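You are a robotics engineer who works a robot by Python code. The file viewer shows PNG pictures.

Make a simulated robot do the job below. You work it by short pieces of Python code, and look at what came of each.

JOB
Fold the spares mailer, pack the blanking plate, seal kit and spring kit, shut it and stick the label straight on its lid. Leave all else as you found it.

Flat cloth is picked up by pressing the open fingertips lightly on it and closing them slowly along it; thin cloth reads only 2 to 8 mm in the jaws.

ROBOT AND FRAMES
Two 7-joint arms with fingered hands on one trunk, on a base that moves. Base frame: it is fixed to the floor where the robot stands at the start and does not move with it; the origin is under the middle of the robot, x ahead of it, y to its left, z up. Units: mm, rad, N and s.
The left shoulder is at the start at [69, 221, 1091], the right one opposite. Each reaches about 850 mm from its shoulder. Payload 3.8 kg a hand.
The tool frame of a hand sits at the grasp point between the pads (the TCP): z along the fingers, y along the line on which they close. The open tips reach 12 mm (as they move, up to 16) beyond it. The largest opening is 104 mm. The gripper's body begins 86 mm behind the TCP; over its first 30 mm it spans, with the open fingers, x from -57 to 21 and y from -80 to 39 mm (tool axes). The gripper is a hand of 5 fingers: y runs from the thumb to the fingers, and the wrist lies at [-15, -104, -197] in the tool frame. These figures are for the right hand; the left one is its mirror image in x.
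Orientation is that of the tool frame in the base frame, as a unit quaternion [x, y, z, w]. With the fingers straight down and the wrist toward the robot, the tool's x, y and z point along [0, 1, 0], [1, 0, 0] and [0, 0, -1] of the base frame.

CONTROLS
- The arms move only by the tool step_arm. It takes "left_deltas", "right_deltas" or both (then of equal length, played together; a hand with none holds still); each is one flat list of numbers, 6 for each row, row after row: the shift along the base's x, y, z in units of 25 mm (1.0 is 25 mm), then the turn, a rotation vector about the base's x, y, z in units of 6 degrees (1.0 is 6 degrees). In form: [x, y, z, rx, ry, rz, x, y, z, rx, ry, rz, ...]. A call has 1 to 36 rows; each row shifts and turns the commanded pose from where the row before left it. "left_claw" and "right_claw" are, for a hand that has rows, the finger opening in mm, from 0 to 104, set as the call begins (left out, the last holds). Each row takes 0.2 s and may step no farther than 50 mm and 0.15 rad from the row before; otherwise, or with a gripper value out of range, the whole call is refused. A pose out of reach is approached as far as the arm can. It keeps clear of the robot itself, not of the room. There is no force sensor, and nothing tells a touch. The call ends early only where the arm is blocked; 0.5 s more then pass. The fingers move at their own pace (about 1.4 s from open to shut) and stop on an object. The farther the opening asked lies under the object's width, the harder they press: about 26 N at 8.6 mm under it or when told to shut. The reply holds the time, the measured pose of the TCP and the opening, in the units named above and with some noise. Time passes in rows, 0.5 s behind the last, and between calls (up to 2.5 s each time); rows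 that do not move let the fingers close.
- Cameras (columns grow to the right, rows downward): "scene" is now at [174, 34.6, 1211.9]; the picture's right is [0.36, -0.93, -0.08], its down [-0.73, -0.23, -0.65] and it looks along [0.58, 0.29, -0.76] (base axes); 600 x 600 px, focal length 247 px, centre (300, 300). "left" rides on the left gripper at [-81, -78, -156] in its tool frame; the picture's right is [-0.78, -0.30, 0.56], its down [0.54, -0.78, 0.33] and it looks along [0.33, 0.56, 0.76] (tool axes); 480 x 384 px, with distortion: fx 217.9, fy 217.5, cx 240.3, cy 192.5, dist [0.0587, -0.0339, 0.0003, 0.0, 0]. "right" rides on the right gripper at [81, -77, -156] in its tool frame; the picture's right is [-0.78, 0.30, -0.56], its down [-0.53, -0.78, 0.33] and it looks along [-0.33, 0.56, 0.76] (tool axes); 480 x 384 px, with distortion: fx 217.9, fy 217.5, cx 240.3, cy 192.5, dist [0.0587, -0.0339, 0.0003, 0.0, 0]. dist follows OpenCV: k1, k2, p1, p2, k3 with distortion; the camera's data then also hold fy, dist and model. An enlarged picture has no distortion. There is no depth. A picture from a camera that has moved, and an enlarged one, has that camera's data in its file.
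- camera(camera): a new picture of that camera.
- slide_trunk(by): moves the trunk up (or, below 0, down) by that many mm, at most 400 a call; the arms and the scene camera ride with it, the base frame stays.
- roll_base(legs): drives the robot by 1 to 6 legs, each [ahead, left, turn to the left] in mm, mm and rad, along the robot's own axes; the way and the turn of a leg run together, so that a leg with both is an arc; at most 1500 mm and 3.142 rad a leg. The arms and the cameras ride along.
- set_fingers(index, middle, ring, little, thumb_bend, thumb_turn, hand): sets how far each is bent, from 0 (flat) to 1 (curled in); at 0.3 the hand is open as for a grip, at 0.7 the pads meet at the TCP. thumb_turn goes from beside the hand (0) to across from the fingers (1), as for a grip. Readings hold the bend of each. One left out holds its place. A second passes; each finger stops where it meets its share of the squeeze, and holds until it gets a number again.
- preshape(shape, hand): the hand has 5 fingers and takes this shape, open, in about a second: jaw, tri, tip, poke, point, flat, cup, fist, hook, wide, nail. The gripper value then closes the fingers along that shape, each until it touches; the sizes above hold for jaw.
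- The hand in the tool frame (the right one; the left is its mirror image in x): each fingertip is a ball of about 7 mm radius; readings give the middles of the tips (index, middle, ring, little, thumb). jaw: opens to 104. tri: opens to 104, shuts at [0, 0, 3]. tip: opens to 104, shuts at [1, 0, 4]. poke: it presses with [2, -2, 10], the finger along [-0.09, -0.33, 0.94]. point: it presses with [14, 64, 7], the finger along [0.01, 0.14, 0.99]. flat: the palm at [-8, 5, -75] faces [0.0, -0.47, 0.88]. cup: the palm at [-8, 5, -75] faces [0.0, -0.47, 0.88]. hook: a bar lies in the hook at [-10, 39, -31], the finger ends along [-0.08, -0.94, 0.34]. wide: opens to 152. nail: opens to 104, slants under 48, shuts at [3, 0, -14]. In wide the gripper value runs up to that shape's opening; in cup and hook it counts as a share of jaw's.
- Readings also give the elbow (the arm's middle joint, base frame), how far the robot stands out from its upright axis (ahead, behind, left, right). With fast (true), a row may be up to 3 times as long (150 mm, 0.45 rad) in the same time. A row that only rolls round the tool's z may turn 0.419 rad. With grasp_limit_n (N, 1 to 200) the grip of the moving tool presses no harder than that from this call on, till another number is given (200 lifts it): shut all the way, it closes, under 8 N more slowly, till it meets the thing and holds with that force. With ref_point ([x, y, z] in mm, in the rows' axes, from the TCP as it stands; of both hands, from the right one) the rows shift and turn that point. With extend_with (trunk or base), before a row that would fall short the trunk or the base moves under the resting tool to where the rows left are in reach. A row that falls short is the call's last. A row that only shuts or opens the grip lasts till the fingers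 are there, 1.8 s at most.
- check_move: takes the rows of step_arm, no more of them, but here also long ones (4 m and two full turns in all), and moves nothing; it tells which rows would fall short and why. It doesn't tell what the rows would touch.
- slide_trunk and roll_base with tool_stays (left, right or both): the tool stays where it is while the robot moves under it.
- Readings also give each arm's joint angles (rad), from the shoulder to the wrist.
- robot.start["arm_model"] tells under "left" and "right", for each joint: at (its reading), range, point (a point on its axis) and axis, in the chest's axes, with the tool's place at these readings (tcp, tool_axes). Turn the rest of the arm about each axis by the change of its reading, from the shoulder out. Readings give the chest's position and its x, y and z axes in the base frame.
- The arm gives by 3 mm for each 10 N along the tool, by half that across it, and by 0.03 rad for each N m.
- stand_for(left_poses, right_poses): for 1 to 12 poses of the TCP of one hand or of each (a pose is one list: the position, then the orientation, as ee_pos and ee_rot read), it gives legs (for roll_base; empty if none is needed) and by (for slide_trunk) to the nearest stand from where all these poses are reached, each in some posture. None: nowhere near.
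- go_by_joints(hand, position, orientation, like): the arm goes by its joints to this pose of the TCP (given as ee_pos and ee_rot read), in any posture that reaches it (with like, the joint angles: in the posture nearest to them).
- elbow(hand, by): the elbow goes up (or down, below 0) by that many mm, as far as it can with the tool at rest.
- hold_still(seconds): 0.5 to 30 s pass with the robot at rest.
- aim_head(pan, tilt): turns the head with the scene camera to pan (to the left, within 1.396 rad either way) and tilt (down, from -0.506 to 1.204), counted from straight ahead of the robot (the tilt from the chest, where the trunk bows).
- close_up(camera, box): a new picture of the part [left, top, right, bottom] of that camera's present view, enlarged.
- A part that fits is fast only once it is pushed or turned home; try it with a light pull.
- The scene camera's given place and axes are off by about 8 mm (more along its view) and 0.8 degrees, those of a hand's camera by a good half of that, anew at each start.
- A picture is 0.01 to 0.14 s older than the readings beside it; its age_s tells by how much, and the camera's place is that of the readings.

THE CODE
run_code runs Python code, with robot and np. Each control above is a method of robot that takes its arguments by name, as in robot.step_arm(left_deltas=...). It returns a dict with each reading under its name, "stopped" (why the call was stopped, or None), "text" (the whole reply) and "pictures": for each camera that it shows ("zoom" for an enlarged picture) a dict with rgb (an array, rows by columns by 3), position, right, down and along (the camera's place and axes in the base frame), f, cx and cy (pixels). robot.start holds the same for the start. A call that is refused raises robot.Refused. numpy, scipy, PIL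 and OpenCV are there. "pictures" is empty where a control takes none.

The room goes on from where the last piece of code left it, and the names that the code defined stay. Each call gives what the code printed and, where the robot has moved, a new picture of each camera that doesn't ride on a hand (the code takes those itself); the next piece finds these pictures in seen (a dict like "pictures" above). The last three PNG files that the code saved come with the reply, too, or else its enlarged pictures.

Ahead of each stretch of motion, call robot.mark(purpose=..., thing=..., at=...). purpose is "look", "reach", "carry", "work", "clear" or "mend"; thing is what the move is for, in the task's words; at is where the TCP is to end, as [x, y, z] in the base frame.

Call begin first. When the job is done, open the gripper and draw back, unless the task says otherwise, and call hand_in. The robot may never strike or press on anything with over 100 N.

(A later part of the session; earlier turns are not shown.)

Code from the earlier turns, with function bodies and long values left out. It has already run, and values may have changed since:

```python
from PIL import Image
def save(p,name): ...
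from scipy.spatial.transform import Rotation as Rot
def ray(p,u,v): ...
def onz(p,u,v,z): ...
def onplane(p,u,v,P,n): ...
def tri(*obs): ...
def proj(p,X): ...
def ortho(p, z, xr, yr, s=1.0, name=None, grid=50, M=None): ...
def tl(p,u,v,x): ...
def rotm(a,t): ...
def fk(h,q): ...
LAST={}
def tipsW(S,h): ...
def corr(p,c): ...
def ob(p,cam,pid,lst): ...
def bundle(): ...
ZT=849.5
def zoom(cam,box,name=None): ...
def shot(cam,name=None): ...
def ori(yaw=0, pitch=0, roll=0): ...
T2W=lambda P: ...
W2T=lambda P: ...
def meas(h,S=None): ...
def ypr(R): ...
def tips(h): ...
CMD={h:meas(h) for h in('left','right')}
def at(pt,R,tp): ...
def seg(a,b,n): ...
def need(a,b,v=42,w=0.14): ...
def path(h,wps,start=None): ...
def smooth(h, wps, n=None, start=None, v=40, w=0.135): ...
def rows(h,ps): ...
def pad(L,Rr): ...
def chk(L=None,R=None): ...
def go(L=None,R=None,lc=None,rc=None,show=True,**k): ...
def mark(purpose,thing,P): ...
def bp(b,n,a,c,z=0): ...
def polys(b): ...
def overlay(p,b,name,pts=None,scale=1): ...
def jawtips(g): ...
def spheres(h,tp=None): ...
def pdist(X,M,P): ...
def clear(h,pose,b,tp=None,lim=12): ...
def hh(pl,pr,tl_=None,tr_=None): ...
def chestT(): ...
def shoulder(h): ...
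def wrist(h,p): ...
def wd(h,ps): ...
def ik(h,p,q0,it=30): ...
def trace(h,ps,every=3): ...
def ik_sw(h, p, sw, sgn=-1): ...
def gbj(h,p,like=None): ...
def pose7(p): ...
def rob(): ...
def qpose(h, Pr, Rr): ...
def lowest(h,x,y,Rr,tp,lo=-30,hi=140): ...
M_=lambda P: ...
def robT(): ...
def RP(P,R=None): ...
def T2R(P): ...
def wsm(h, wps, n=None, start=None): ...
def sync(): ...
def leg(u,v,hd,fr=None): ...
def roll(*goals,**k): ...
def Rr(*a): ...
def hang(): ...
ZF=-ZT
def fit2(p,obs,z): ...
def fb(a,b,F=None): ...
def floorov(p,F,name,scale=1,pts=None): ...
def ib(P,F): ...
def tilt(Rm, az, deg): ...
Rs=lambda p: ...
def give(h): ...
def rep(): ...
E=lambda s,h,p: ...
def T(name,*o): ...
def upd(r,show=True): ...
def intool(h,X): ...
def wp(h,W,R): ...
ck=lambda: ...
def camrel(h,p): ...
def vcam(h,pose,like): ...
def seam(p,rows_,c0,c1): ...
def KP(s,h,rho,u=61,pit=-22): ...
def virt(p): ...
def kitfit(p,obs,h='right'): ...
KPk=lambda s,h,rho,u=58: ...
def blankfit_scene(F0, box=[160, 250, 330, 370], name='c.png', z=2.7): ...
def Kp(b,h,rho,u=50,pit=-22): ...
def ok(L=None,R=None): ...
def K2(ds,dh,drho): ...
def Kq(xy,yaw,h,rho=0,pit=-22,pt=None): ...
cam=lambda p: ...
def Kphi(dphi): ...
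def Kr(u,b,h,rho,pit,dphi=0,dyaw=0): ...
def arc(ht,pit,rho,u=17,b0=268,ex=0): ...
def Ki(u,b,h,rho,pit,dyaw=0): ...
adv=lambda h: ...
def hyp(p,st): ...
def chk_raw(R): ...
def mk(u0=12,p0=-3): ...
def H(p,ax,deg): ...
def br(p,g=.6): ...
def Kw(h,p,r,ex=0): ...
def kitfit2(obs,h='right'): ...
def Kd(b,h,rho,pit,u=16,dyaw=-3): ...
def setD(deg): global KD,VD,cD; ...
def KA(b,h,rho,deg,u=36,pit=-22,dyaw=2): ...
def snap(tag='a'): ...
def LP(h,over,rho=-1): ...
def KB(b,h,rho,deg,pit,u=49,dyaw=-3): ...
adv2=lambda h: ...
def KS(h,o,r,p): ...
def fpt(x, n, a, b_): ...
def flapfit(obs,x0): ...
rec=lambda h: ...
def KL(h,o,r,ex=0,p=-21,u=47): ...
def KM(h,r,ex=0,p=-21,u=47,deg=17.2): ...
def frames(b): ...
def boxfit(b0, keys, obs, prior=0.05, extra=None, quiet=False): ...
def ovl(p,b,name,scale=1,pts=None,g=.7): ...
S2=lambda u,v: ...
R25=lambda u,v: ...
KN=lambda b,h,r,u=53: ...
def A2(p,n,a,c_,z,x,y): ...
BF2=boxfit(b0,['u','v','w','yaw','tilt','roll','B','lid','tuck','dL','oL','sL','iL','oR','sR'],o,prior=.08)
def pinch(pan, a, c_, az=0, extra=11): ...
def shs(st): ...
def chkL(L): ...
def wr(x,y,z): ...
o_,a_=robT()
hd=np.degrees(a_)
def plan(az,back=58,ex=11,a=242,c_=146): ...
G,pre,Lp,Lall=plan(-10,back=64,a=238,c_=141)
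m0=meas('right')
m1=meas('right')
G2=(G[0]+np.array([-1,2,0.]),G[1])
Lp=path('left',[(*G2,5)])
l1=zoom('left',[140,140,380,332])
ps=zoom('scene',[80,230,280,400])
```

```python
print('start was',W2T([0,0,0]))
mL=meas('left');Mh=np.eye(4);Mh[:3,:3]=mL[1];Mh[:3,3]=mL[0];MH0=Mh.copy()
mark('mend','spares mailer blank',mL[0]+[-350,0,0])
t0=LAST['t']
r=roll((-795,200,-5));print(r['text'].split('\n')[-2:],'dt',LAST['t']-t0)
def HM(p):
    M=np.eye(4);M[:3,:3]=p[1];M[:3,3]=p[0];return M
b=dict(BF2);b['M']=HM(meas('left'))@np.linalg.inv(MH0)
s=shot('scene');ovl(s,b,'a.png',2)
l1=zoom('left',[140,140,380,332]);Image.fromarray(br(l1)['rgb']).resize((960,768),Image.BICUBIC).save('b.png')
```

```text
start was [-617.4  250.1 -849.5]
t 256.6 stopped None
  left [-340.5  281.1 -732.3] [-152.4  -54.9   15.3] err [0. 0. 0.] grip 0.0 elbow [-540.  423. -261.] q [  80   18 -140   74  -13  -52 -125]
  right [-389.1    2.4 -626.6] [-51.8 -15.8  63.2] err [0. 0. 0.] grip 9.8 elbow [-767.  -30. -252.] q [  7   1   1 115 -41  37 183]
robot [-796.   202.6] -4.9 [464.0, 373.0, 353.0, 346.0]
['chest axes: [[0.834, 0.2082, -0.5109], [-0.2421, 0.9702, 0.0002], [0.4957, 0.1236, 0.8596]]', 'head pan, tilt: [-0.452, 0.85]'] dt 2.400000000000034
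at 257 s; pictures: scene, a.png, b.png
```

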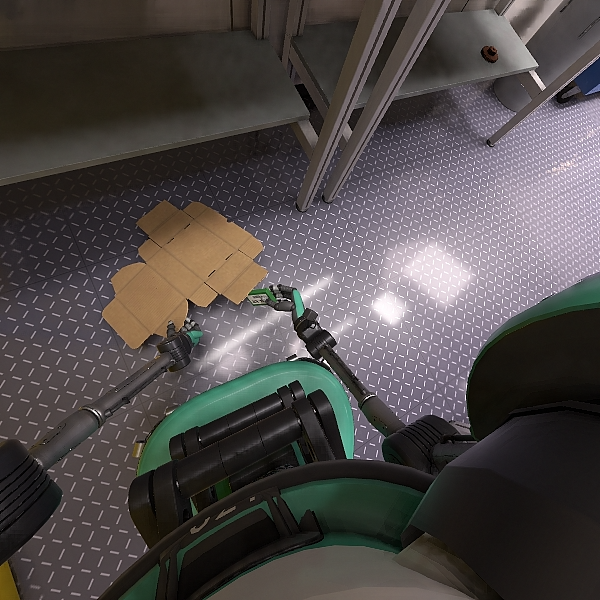

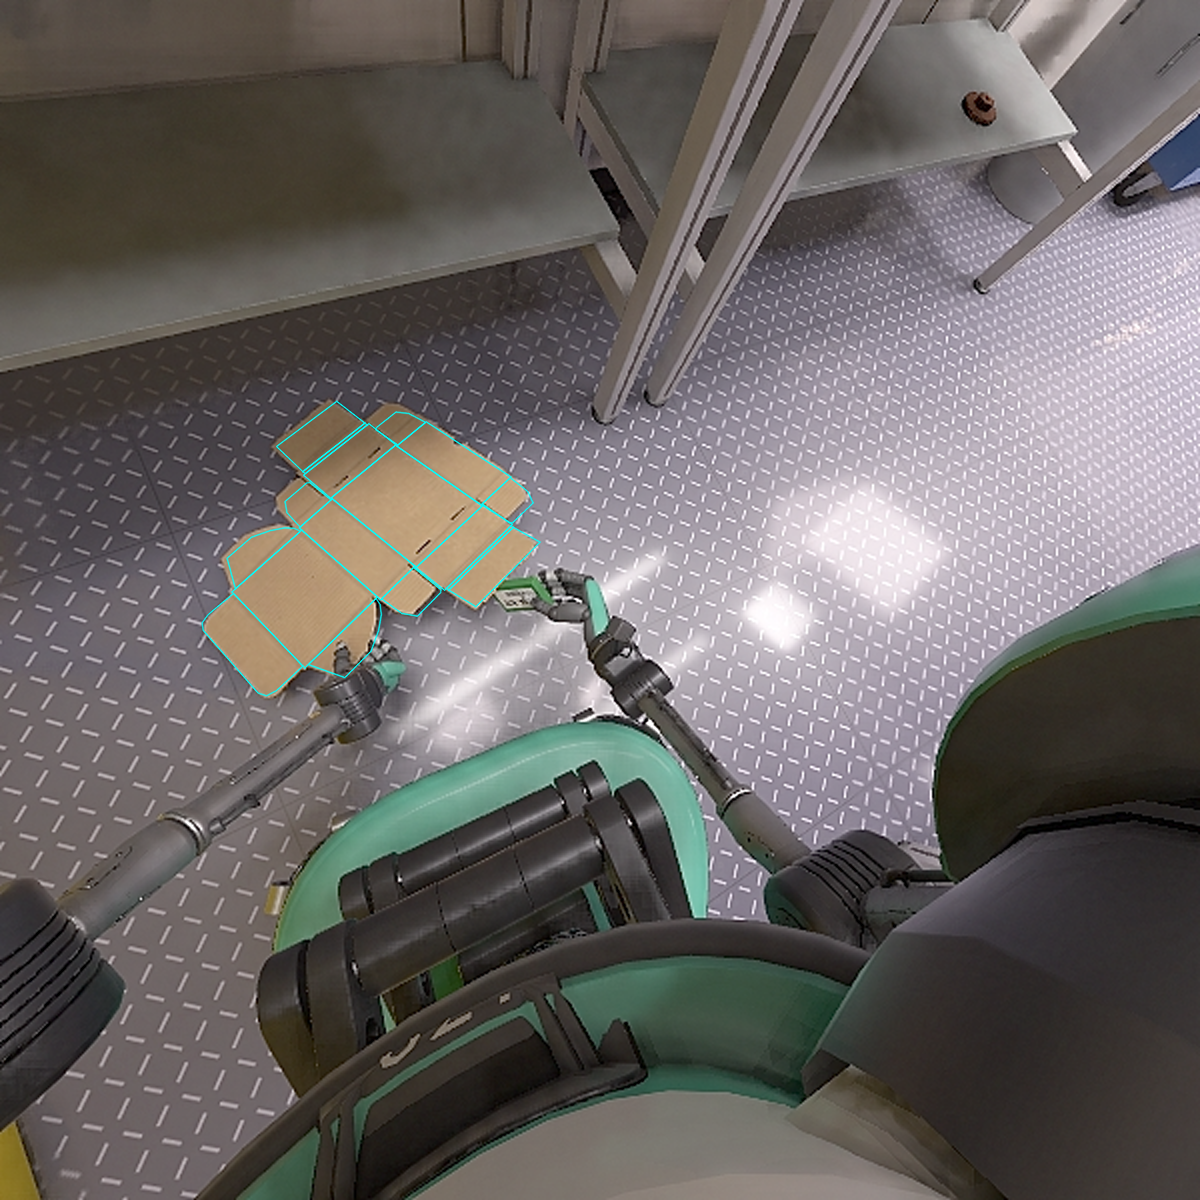

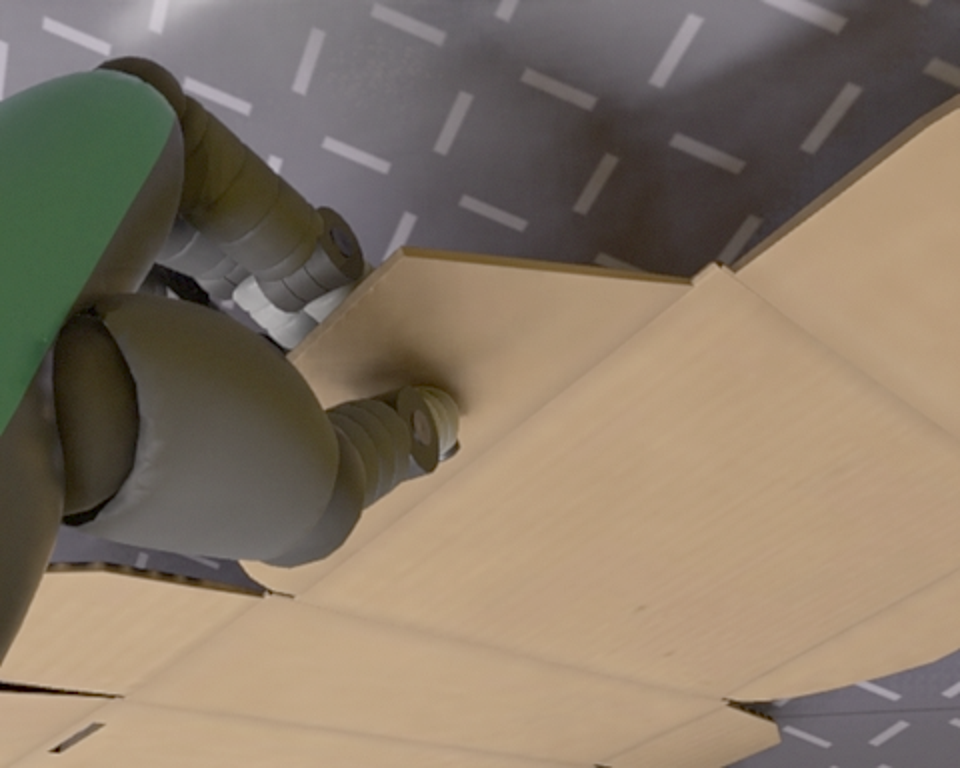

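```python
def fkT(h,q):
    A,c_=chestT();P,R,pts,ax=fk(h,np.array(q,float));return A@P+c_,A@R
def jpath(h,qs,n):
    # poses along a joint-space line through qs, blended from the commanded pose
    from scipy.interpolate import PchipInterpolator
    q0=np.array(LAST[h+'_joint angles']);Q=np.array([q0]+list(qs));t=np.r_[0,np.cumsum(np.linalg.norm(np.diff(Q,axis=0),axis=1))];f=PchipInterpolator(t,Q)
    p0=fkT(h,q0);dP=CMD[h][0]-p0[0];dR=Rot.from_matrix(CMD[h][1]@p0[1].T).as_rotvec()
    while True:
        out=[]
        for s in np.arange(1,n+1)/n:
            p=fkT(h,f(s*t[-1]));out.append((p[0]+dP*(1-s),Rot.from_rotvec(dR*(1-s)).as_matrix()@p[1]))
        if all(need(a,b,49,0.149)==1 for a,b in zip([CMD[h]]+out,out)): return out
        n+=1
o_,a_=robT();hd=np.degrees(a_)
tg=(RP([400,-360,400]),ori(hd+15,10))
for sw in(10,25,40):
    q,cst,el=ik_sw('right',tg,sw,-1);print(sw,np.round(q,2),'%.0e'%cst,T2R(el).round(),wd('right',[tg]))
qT,_,_=ik_sw('right',tg,20,-1)
q0=np.array(LAST['right_joint angles']);q1=q0+(qT-q0)*np.array([.3,.45,.3,.3,.1,.5,.12])
Rp=jpath('right',[q1,qT],16)
for p in Rp[::2]+[Rp[-1]]: print(T2R(p[0]).round(),ypr(p[1]).round(),T2R(wrist('right',p)).round())
trace('right',Rp,2)
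mL=CMD['left']
Lp=smooth('left',[(mL[0]+[0,0,215],ori(-157,-35,8))],n=len(Rp))
trace('left',Lp,5)
ok(Lp,Rp)
```

```text
10 [-0.1 -0.   0.6  2.1  1.  -1.  -1. ] 1e-30 [  -2. -232.  622.] [368.]
25 [-0.2  0.2  0.5  2.1  1.1 -0.8 -0.9] 1e-22 [ -26. -288.  647.] [368.]
40 [-0.3  0.4  0.4  2.1  1.1 -0.6 -0.8] 4e-30 [ -34. -344.  680.] [368.]
[ 422. -200.  212.] [-57. -15.  56.] [ 241. -246.  334.]
[ 411. -267.  199.] [-65. -13.  42.] [ 252. -276.  357.]
[ 398. -315.  203.] [-68. -10.  32.] [ 260. -300.  379.]
[ 390. -345.  217.] [-68.  -8.  26.] [ 266. -320.  401.]
[ 382. -369.  233.] [-66.  -7.  21.] [ 270. -339.  424.]
[ 375. -385.  250.] [-61.  -7.  16.] [ 273. -355.  447.]
[ 369. -393.  269.] [-55.  -8.  13.] [ 274. -370.  471.]
[ 366. -395.  290.] [-47.  -8.  11.] [ 275. -382.  494.]
[ 366. -392.  311.] [-36.  -8.   9.] [ 275. -392.  516.]
[ 370. -385.  334.] [-24.  -5.   9.] [ 274. -399.  536.]
[ 378. -375.  359.] [-11.  -1.   7.] [ 273. -405.  554.]
[ 392. -365.  385.] [3. 6. 3.] [ 272. -409.  570.]
[ 400. -360.  400.] [10. 10. -0.] [ 271. -410.  576.]
0 [  5.   1.   5. 121. -42.  23. 181.] err0.000 elbow [-771.  -30. -252.] wd [544.]
2 [  2.   5.  10. 133. -45.  -5. 178.] err0.000 elbow [-781.  -40. -247.] wd [526.]
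4 [ -2.  13.   8. 143. -43. -27. 177.] err0.000 elbow [-792.  -63. -241.] wd [508.]
6 [ -6.  23.   5. 151. -37. -40. 174.] err0.000 elbow [-801.  -90. -231.] wd [492.]
8 [-10.  35.   2. 160. -29. -51. 168.] err0.000 elbow [-809. -122. -217.] wd [476.]
10 [-15.  48.  -0. 168. -18. -59. 162.] err0.000 elbow [-813. -156. -199.] wd [459.]
12 [-20.  62.  -2. 176.  -7. -62. 154.] err0.000 elbow [-814. -190. -176.] wd [442.]
14 [-26.  77.  -2. 183.   2. -61. 147.] err0.000 elbow [-809. -224. -147.] wd [426.]
16 [-34.  91.  -1. 190.   8. -55. 140.] err0.000 elbow [-799. -254. -116.] wd [411.]
18 [-44. 104.   4. 196.   8. -45. 134.] err0.000 elbow [-788. -276.  -86.] wd [397.]
20 [-56. 112.  14. 201.   1. -33. 127.] err0.000 elbow [-782. -288.  -62.] wd [384.]
22 [-67. 111.  25. 205. -12. -20. 117.] err0.000 elbow [-788. -289.  -50.] wd [372.]
23 [-69. 108.  30. 207. -20. -13. 111.] err0.000 elbow [-796. -285.  -49.] wd [368.]
0 [  80.   23. -140.   83.   -7.  -57. -130.] err0.000 elbow [-540.  437. -259.] wd [591.]
5 [  84.   40. -141.  118.   14.  -75. -143.] err0.000 elbow [-529.  487. -245.] wd [548.]
10 [  88.   52. -140.  142.   31.  -89. -151.] err0.000 elbow [-519.  519. -229.] wd [509.]
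15 [  93.   61. -137.  161.   45. -101. -157.] err0.000 elbow [-510.  542. -213.] wd [473.]
20 [  97.   68. -133.  176.   60. -113. -160.] err0.000 elbow [-501.  559. -198.] wd [441.]
23 [ 100.   72. -131.  184.   69. -120. -162.] err0.000 elbow [-496.  567. -189.] wd [424.]
check 24 rows: every row is in reach
left fingertips at the last pose, as now bent (base frame): [[248.0, 123.0, 327.0], [259.0, 110.0, 329.0], [268.0, 96.0, 335.0], [269.0, 80.0, 345.0], [259.0, 124.0, 335.0]]
right fingertips at the last pose, as now bent (base frame): [[329.0, -343.0, 398.0], [338.0, -359.0, 398.0], [344.0, -375.0, 402.0], [348.0, -390.0, 413.0], [310.0, -362.0, 394.0]]
at 257 s; pictures: scene
```

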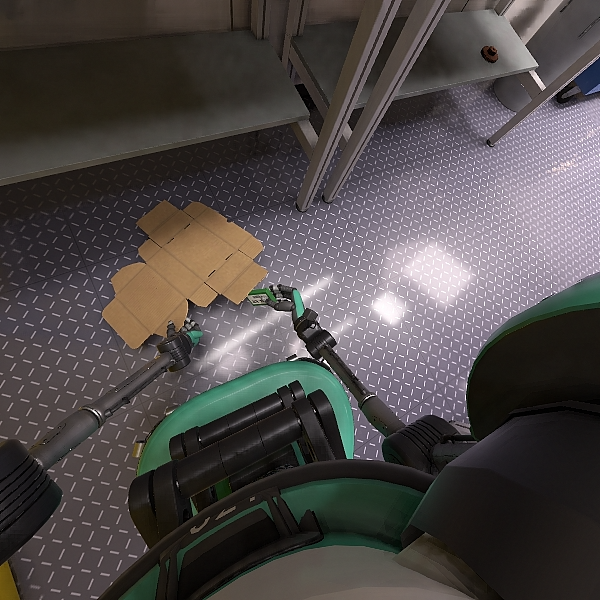

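```python
tg=(RP([420,-350,350]),ori(hd-15,-5))
qT,cst,el=ik_sw('right',tg,20,-1);print(np.round(qT,2),wd('right',[tg]))
q1=q0+(qT-q0)*np.array([-.2,.45,.3,.3,.1,.55,.12])
Rp=jpath('right',[q1,qT],14)
Rp=[CMD['right']]*3+Rp
Lp=smooth('left',[(mL[0]+[0,0,215],ori(-157,-35,8))],n=len(Rp)-3)
print([tuple(T2R(p[0]).round()) for p in Rp[3:9]]);trace('right',Rp,4)
ok(Lp,Rp)
mark('mend','spares mailer blank',Lp[-1][0])
go(Lp,Rp)
s=shot('scene');Image.fromarray(br(s)['rgb']).resize((1200,1200),Image.BICUBIC).save('a.png')
l1=zoom('left',[140,140,380,332]);Image.fromarray(br(l1)['rgb']).resize((960,768),Image.BICUBIC).save('b.png')
```

```text
[-0.1  0.2  0.2  2.   0.2 -0.9  0.2] [381.]
[(np.float64(435.0), np.float64(-193.0), np.float64(214.0)), (np.float64(443.0), np.float64(-223.0), np.float64(208.0)), (np.float64(448.0), np.float64(-250.0), np.float64(207.0)), (np.float64(452.0), np.float64(-275.0), np.float64(209.0)), (np.float64(456.0), np.float64(-296.0), np.float64(215.0)), (np.float64(462.0), np.float64(-312.0), np.float64(225.0))]
0 [  7.   1.   1. 115. -41.  37. 183.] err0.000 elbow [-767.  -28. -253.] wd [552.]
4 [  9.   5.   4. 125. -44.   8. 183.] err0.000 elbow [-762.  -41. -255.] wd [538.]
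8 [ 10.  20.   0. 144. -41. -38. 178.] err0.000 elbow [-761.  -83. -251.] wd [506.]
12 [  7.  40.  -6. 163. -26. -67. 162.] err0.000 elbow [-767. -137. -233.] wd [469.]
16 [ -0.  67. -12. 182.  -4. -83. 138.] err0.000 elbow [-771. -202. -193.] wd [427.]
20 [-12.  99. -15. 202.  11. -77. 112.] err0.000 elbow [-760. -267. -127.] wd [381.]
check 21 rows: every row is in reach
left fingertips at the last pose, as now bent (base frame): [[248.0, 123.0, 325.0], [259.0, 110.0, 328.0], [268.0, 96.0, 333.0], [269.0, 80.0, 343.0], [259.0, 124.0, 333.0]]
right fingertips at the last pose, as now bent (base frame): [[350.0, -334.0, 345.0], [350.0, -352.0, 345.0], [349.0, -369.0, 349.0], [348.0, -384.0, 361.0], [324.0, -341.0, 348.0]]
t 261.4 stopped None
  left [-341.3  282.  -518.3] [-156.9  -35.     7.7] err [-0.9  0.8 -1. ] grip 0.0 elbow [-498.  566. -191.] q [  99   72 -130  184   68 -121 -162]
  right [-407.5 -181.7 -498.7] [-19.8  -5.1  -0.1] err [0.2 0.6 0.8] grip 9.3 elbow [-761. -263. -130.] q [-13  97 -13 202  12 -77 109]
at 261 s; pictures: scene, a.png, b.png
```

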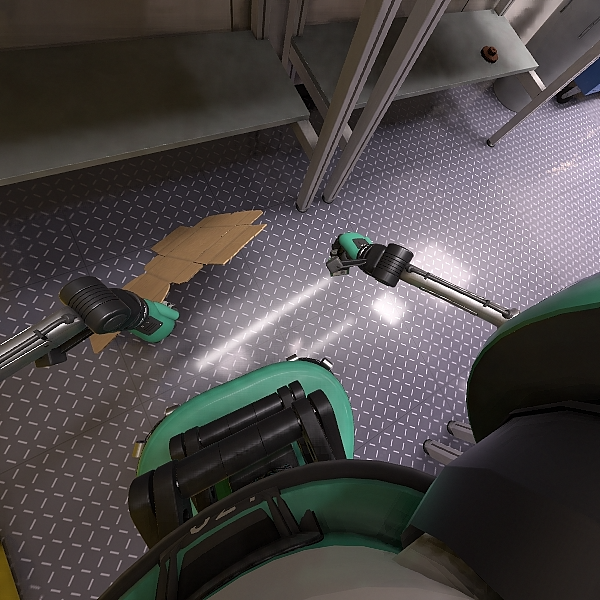

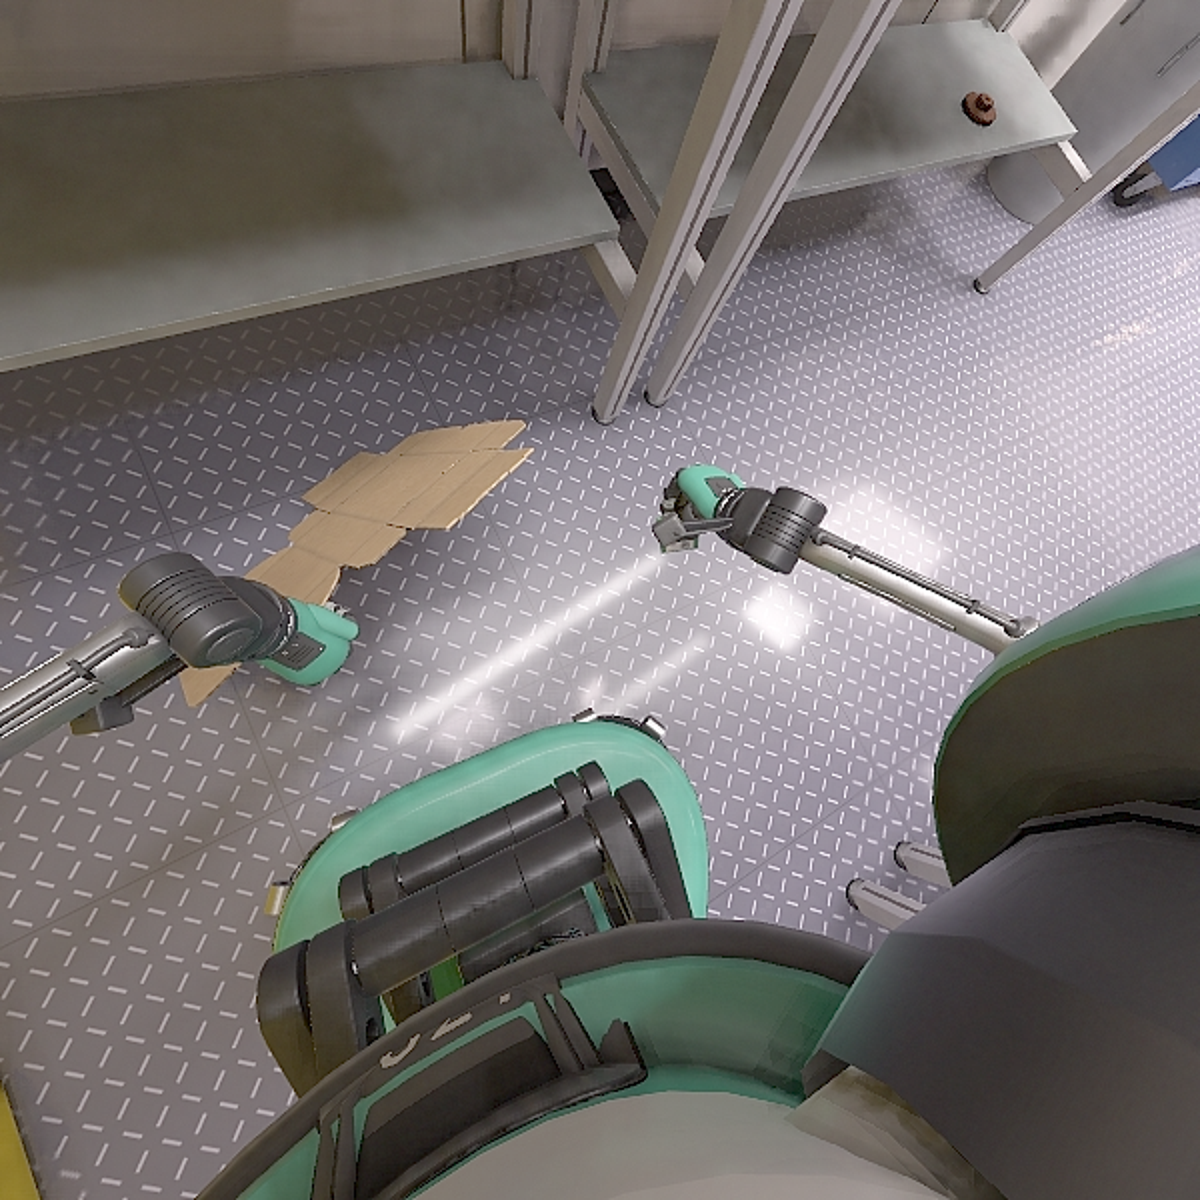

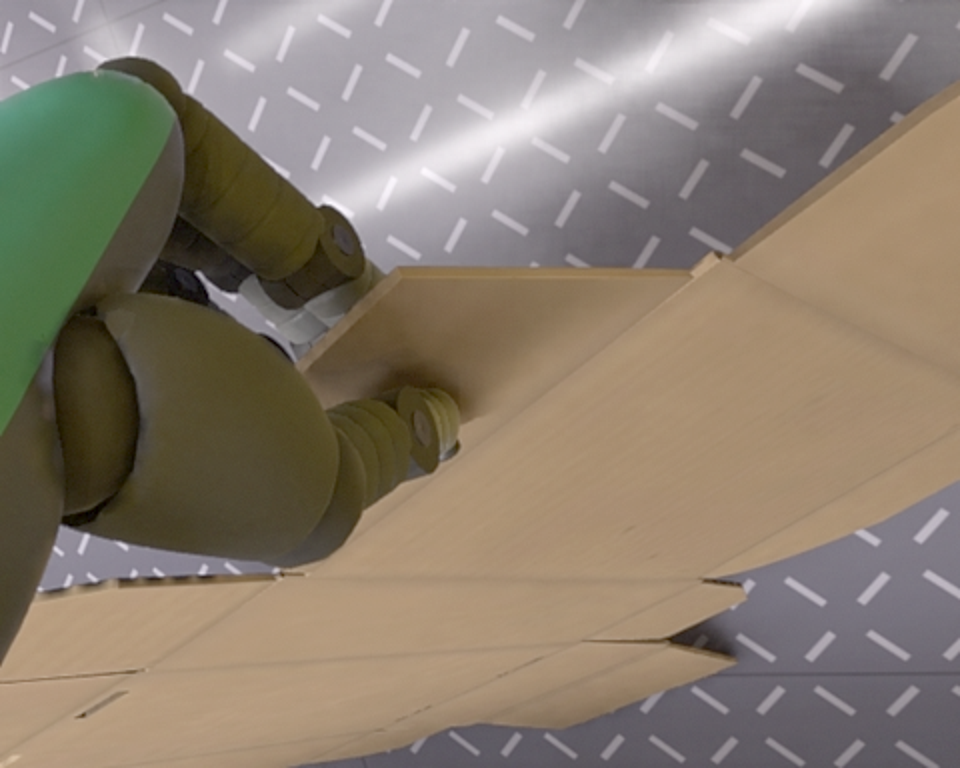

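```python
for x,y in[(900,857),(855,893),(603,417),(655,400)]:
    print(W2T(onz(s,x/2,y/2,0)).round())
z_=zoom('scene',[400,380,520,500]);Image.fromarray(br(z_)['rgb']).save('a.png')
r1=shot('right');Image.fromarray(br(r1)['rgb']).resize((960,768),Image.BICUBIC).save('b.png')
l1=shot('left');Image.fromarray(br(l1)['rgb']).resize((960,768),Image.BICUBIC).save('c.png')
print(LAST['stands out'])
```

```text
[-1152.  -474.  -850.]
[-1151.  -347.  -850.]
[ -57. -345. -850.]
[ -58. -480. -850.]
[469.0, 373.0, 462.0, 538.0]
at 261 s; pictures: a.png, b.png, c.png
```

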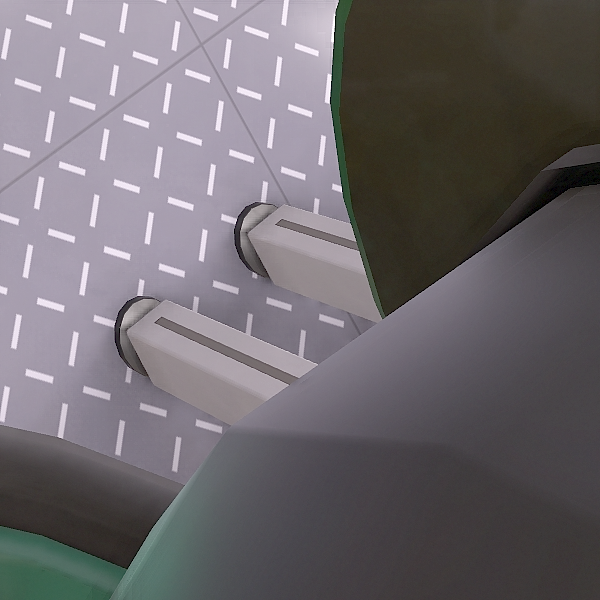

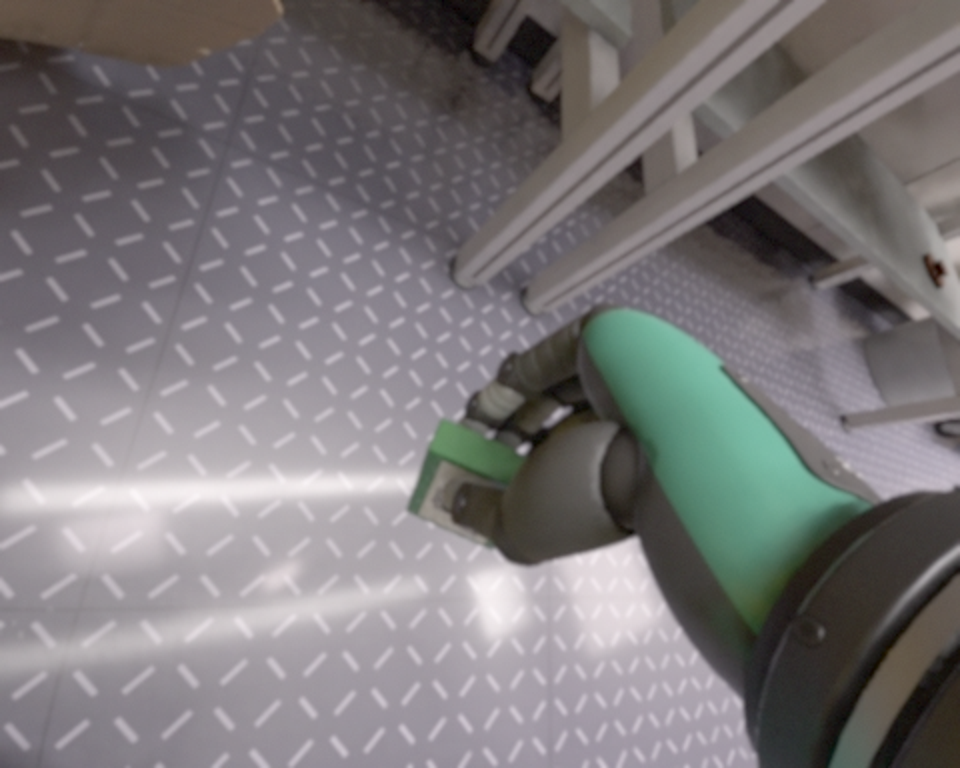

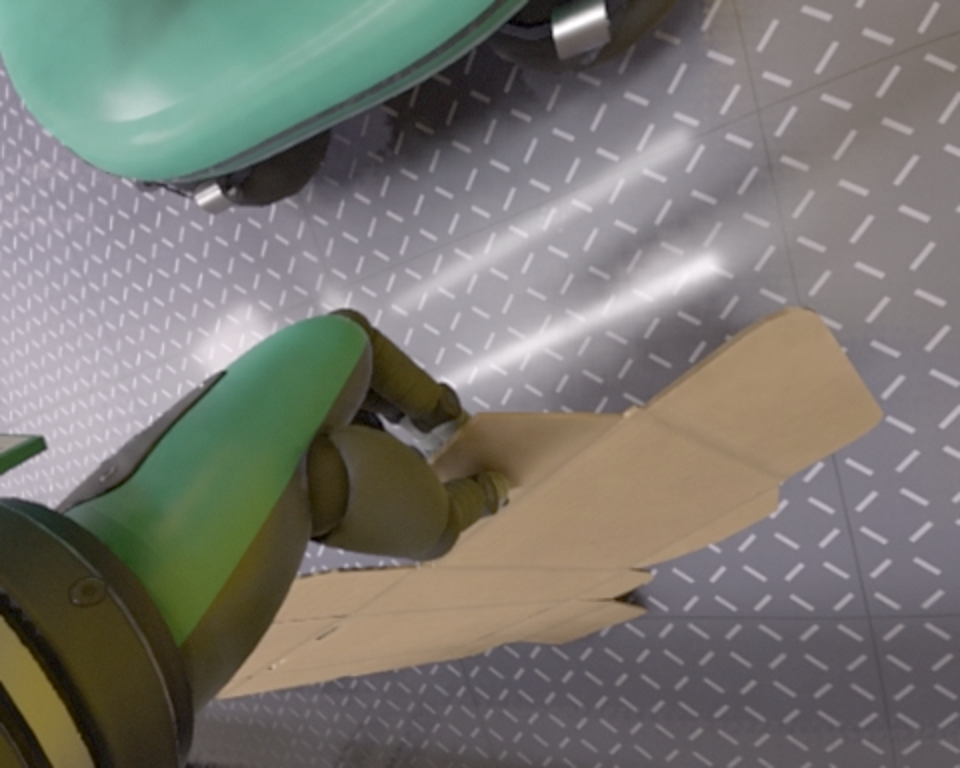

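```python
mark('look','room behind the robot',CMD['left'][0])
r=robot.aim_head(pan=1.39,tilt=0.25);upd(r,False)
sL_=shot('scene');Image.fromarray(br(sL_)['rgb']).resize((1200,1200),Image.BICUBIC).save('a.png')
print(W2T(sL_['position']))
```

```text
[-532.7  286.7  171.8]
at 264 s; pictures: scene, a.png
```

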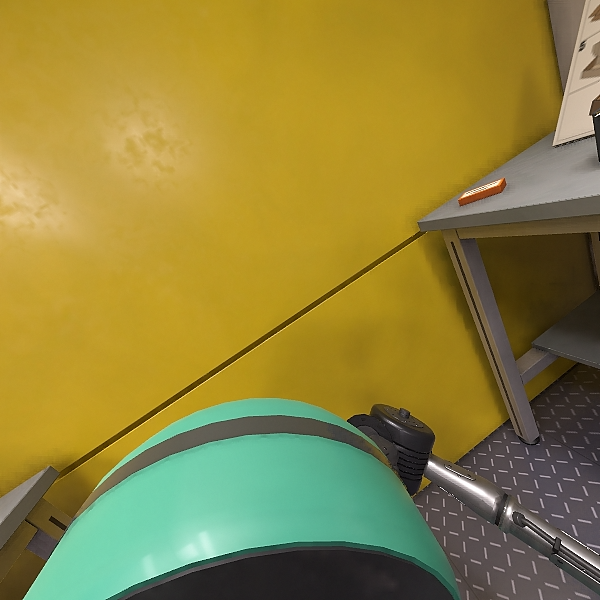

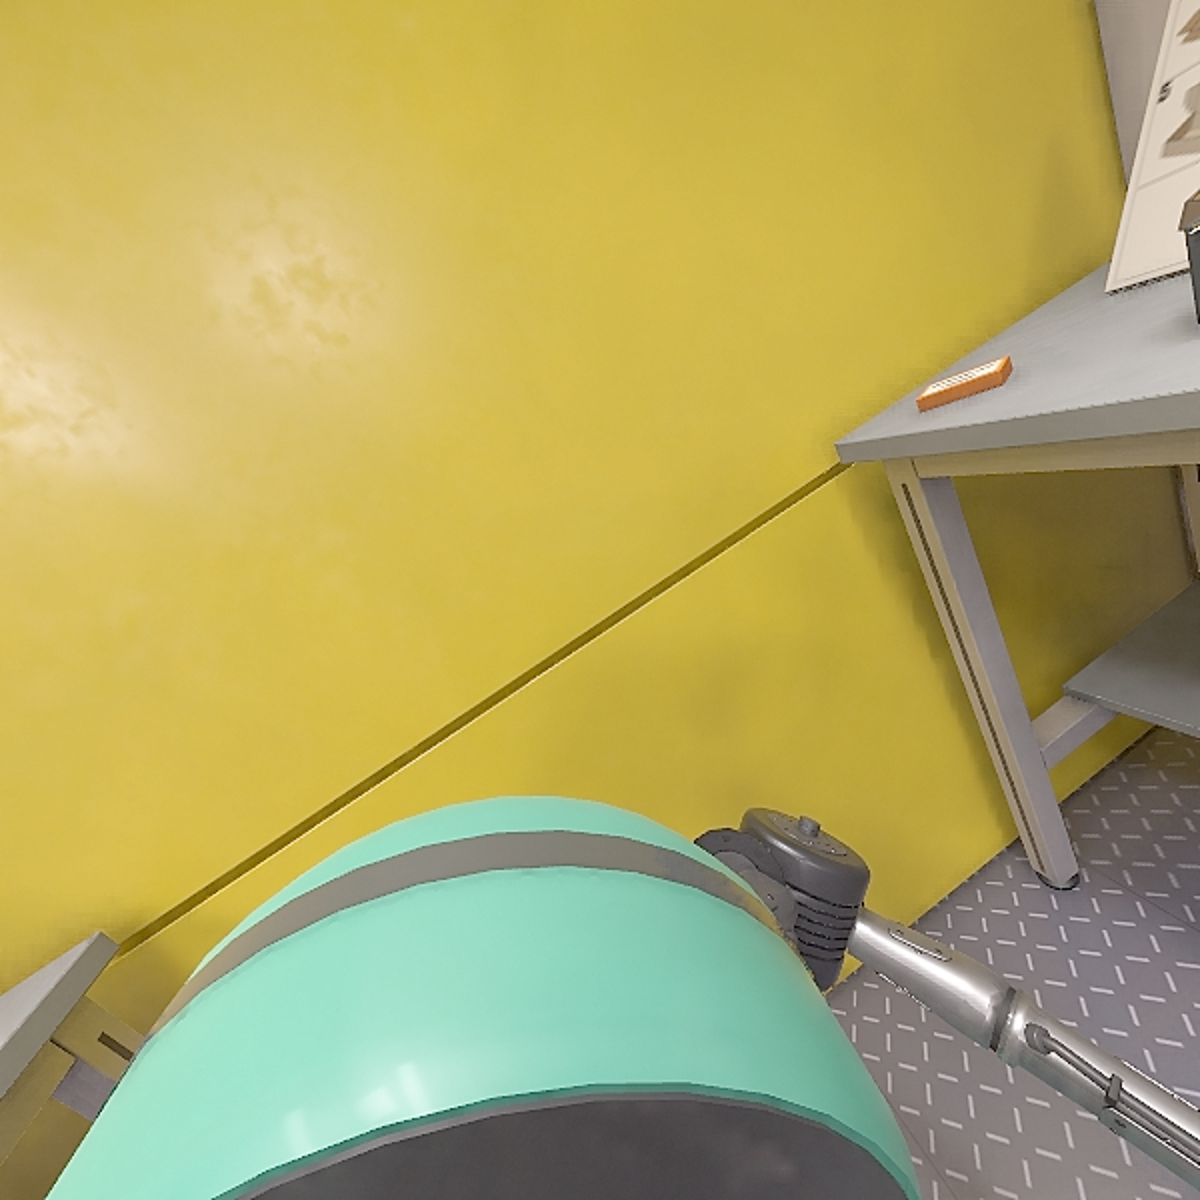

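```python
for x,y in[(102,932),(836,444),(2,1092)]:
    print(W2T(onz(sL_,x/2,y/2,ZT)).round())
st_=robot.start
print({k:st_[k] for k in st_ if k in('stands out','chest position','chest axes','trunk travel left (down, up)','robot x, y, heading')})
print(T2R(W2T(LAST['chest position'])))
print(st_['text'][:200])
# an early look at the robot's own trunk, from stored hand-camera pictures
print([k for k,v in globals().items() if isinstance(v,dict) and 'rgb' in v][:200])
```

```text
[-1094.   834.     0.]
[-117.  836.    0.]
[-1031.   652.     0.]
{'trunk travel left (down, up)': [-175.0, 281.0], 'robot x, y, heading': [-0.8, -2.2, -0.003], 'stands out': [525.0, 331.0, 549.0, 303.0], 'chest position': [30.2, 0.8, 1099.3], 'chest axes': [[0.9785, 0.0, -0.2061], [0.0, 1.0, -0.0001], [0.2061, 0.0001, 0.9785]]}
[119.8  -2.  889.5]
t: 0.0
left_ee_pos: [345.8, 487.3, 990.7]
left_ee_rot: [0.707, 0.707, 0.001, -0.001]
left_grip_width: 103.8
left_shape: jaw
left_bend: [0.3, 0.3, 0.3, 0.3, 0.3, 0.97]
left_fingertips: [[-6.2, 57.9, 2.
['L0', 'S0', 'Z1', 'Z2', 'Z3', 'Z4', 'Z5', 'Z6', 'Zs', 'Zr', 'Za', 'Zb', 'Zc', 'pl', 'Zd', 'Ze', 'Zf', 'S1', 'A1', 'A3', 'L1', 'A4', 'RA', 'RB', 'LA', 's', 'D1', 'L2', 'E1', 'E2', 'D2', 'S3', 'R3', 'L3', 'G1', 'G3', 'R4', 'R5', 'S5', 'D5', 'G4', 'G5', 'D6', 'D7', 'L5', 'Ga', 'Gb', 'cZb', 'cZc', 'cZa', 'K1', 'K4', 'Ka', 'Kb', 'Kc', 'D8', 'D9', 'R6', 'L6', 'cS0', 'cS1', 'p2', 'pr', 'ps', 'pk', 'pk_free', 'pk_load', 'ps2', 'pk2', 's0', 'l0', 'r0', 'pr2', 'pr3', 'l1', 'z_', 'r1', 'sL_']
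at 264 s; pictures: none, as the robot has not moved
```

```python
r=robot.aim_head(pan=0.1,tilt=0.6);upd(r,False)
mark('mend','spares mailer blank',CMD['left'][0]+[0,0,280])
r=robot.slide_trunk(by=280);upd(r,False);sync();upd(r);print(r['text'].split('\n')[-3:],LAST['stands out'],shoulder('left'))
s=shot('scene');Image.fromarray(br(s)['rgb']).resize((1200,1200),Image.BICUBIC).save('a.png')
l1=shot('left');Image.fromarray(br(l1)['rgb']).resize((960,768),Image.BICUBIC).save('b.png')
r1=shot('right');Image.fromarray(br(r1)['rgb']).resize((960,768),Image.BICUBIC).save('c.png')
```

```text
t 269.5 stopped None
  left [-340.3  281.6 -237.7] [-156.6  -35.1    8.2] err [0. 0. 0.] grip 0.0 elbow [-567.  496.  135.] q [  70   43 -127  121   87 -105 -195]
  right [-408.  -182.5 -222.4] [-20.   -4.9   0.2] err [0. 0. 0.] grip 9.3 elbow [-799. -178.  108.] q [ -6  59 -23 152  23 -77  61]
['chest position: [-155.8, -105.6, 1210.2]', 'chest axes: [[0.9669, 0.2414, -0.0826], [-0.2422, 0.9702, 0.0], [0.0801, 0.02, 0.9966]]', 'head pan, tilt: [0.099, 0.6]'] [469.0, 373.0, 393.0, 448.0] [-740.7  417.4  357.6]
at 269 s; pictures: scene, a.png, b.png, c.png
```

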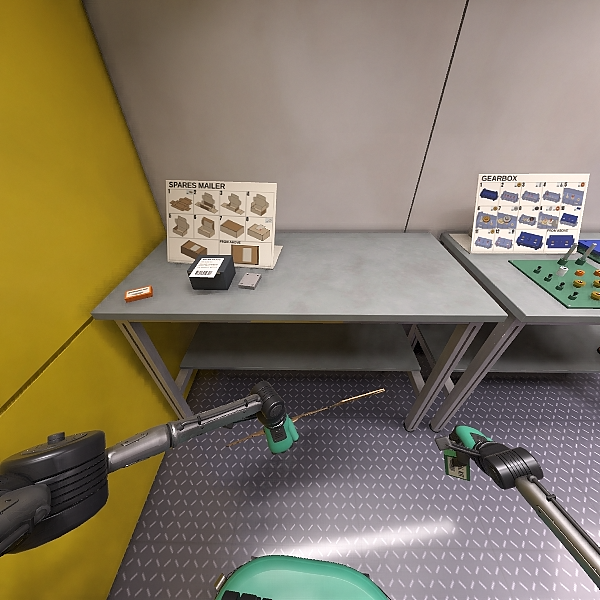

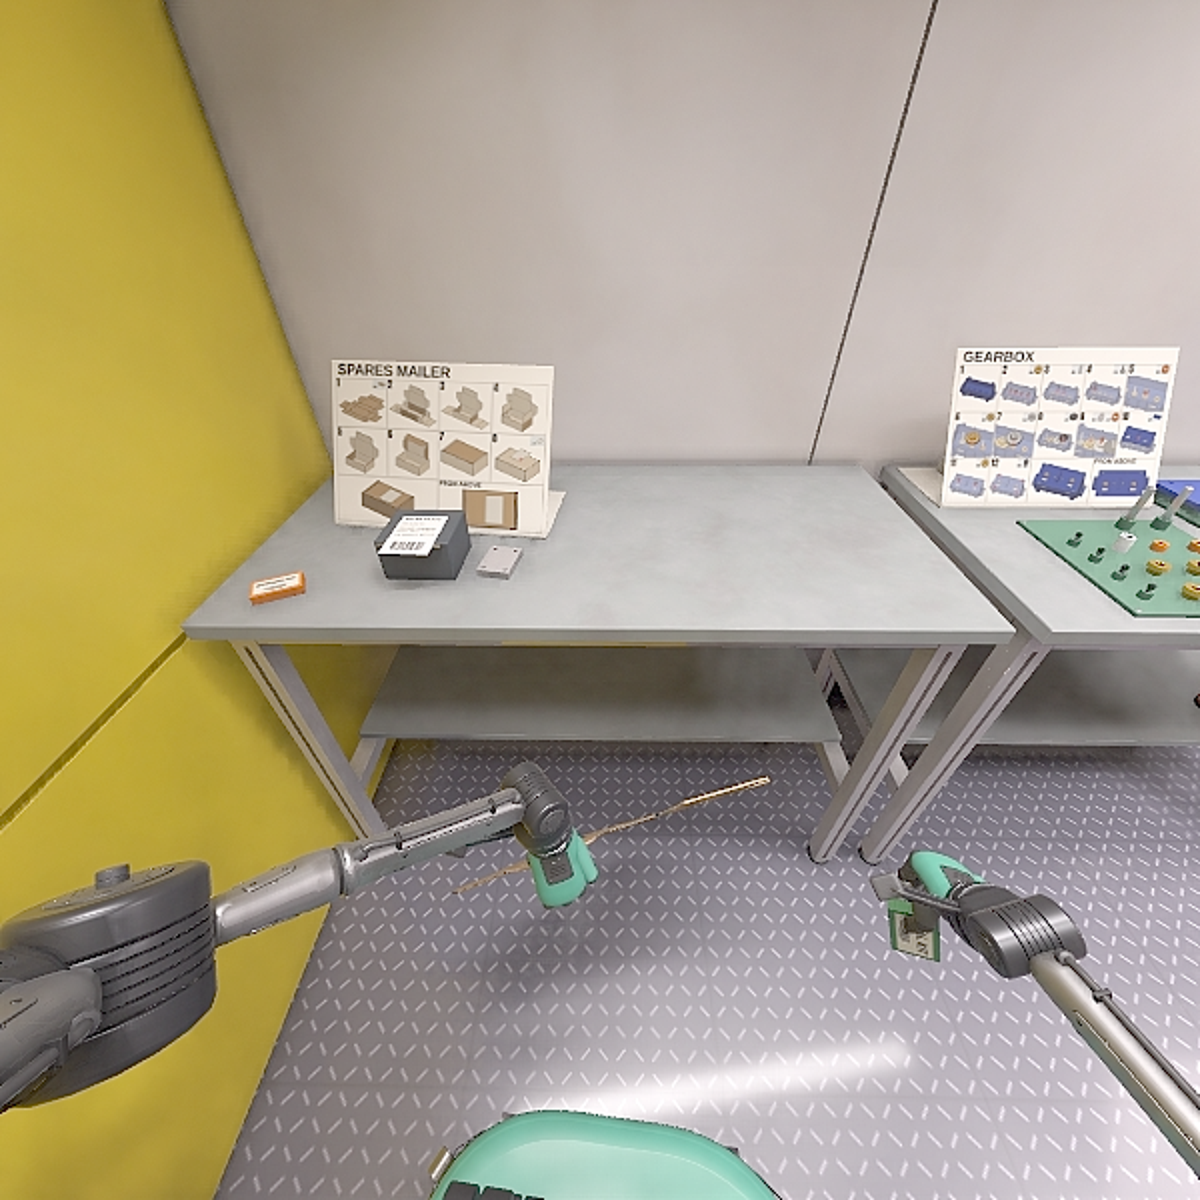

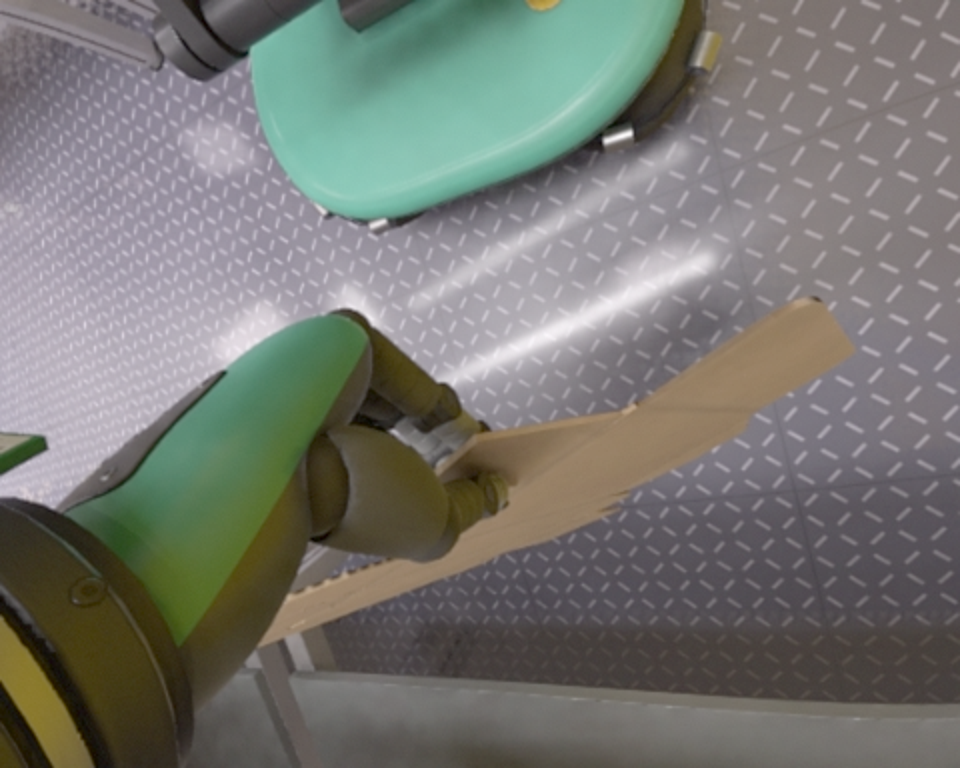

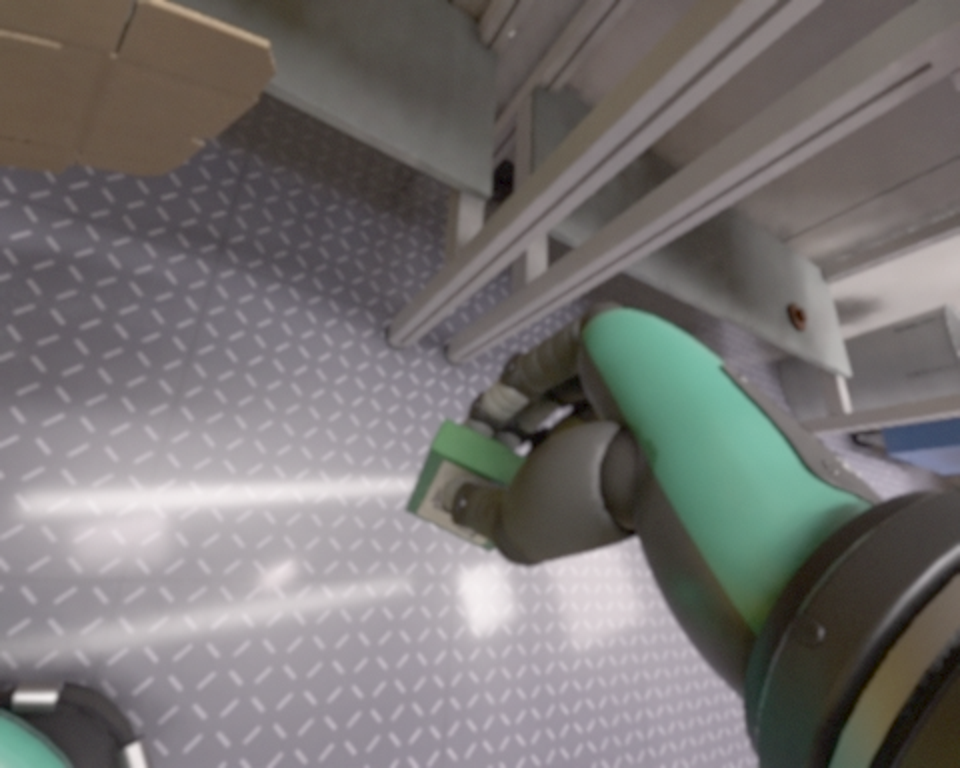

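```python
pl=zoom('left',[200,120,440,312]);Image.fromarray(br(pl)['rgb']).resize((960,768),Image.BICUBIC).save('a.png')
pr=zoom('right',[0,0,160,128]);Image.fromarray(br(pr)['rgb']).resize((960,768),Image.BICUBIC).save('b.png')
ps=zoom('scene',[215,340,395,500]);Image.fromarray(br(ps)['rgb']).resize((1200,1200),Image.BICUBIC).save('c.png')
```

```text
at 269 s; pictures: a.png, b.png, c.png
```

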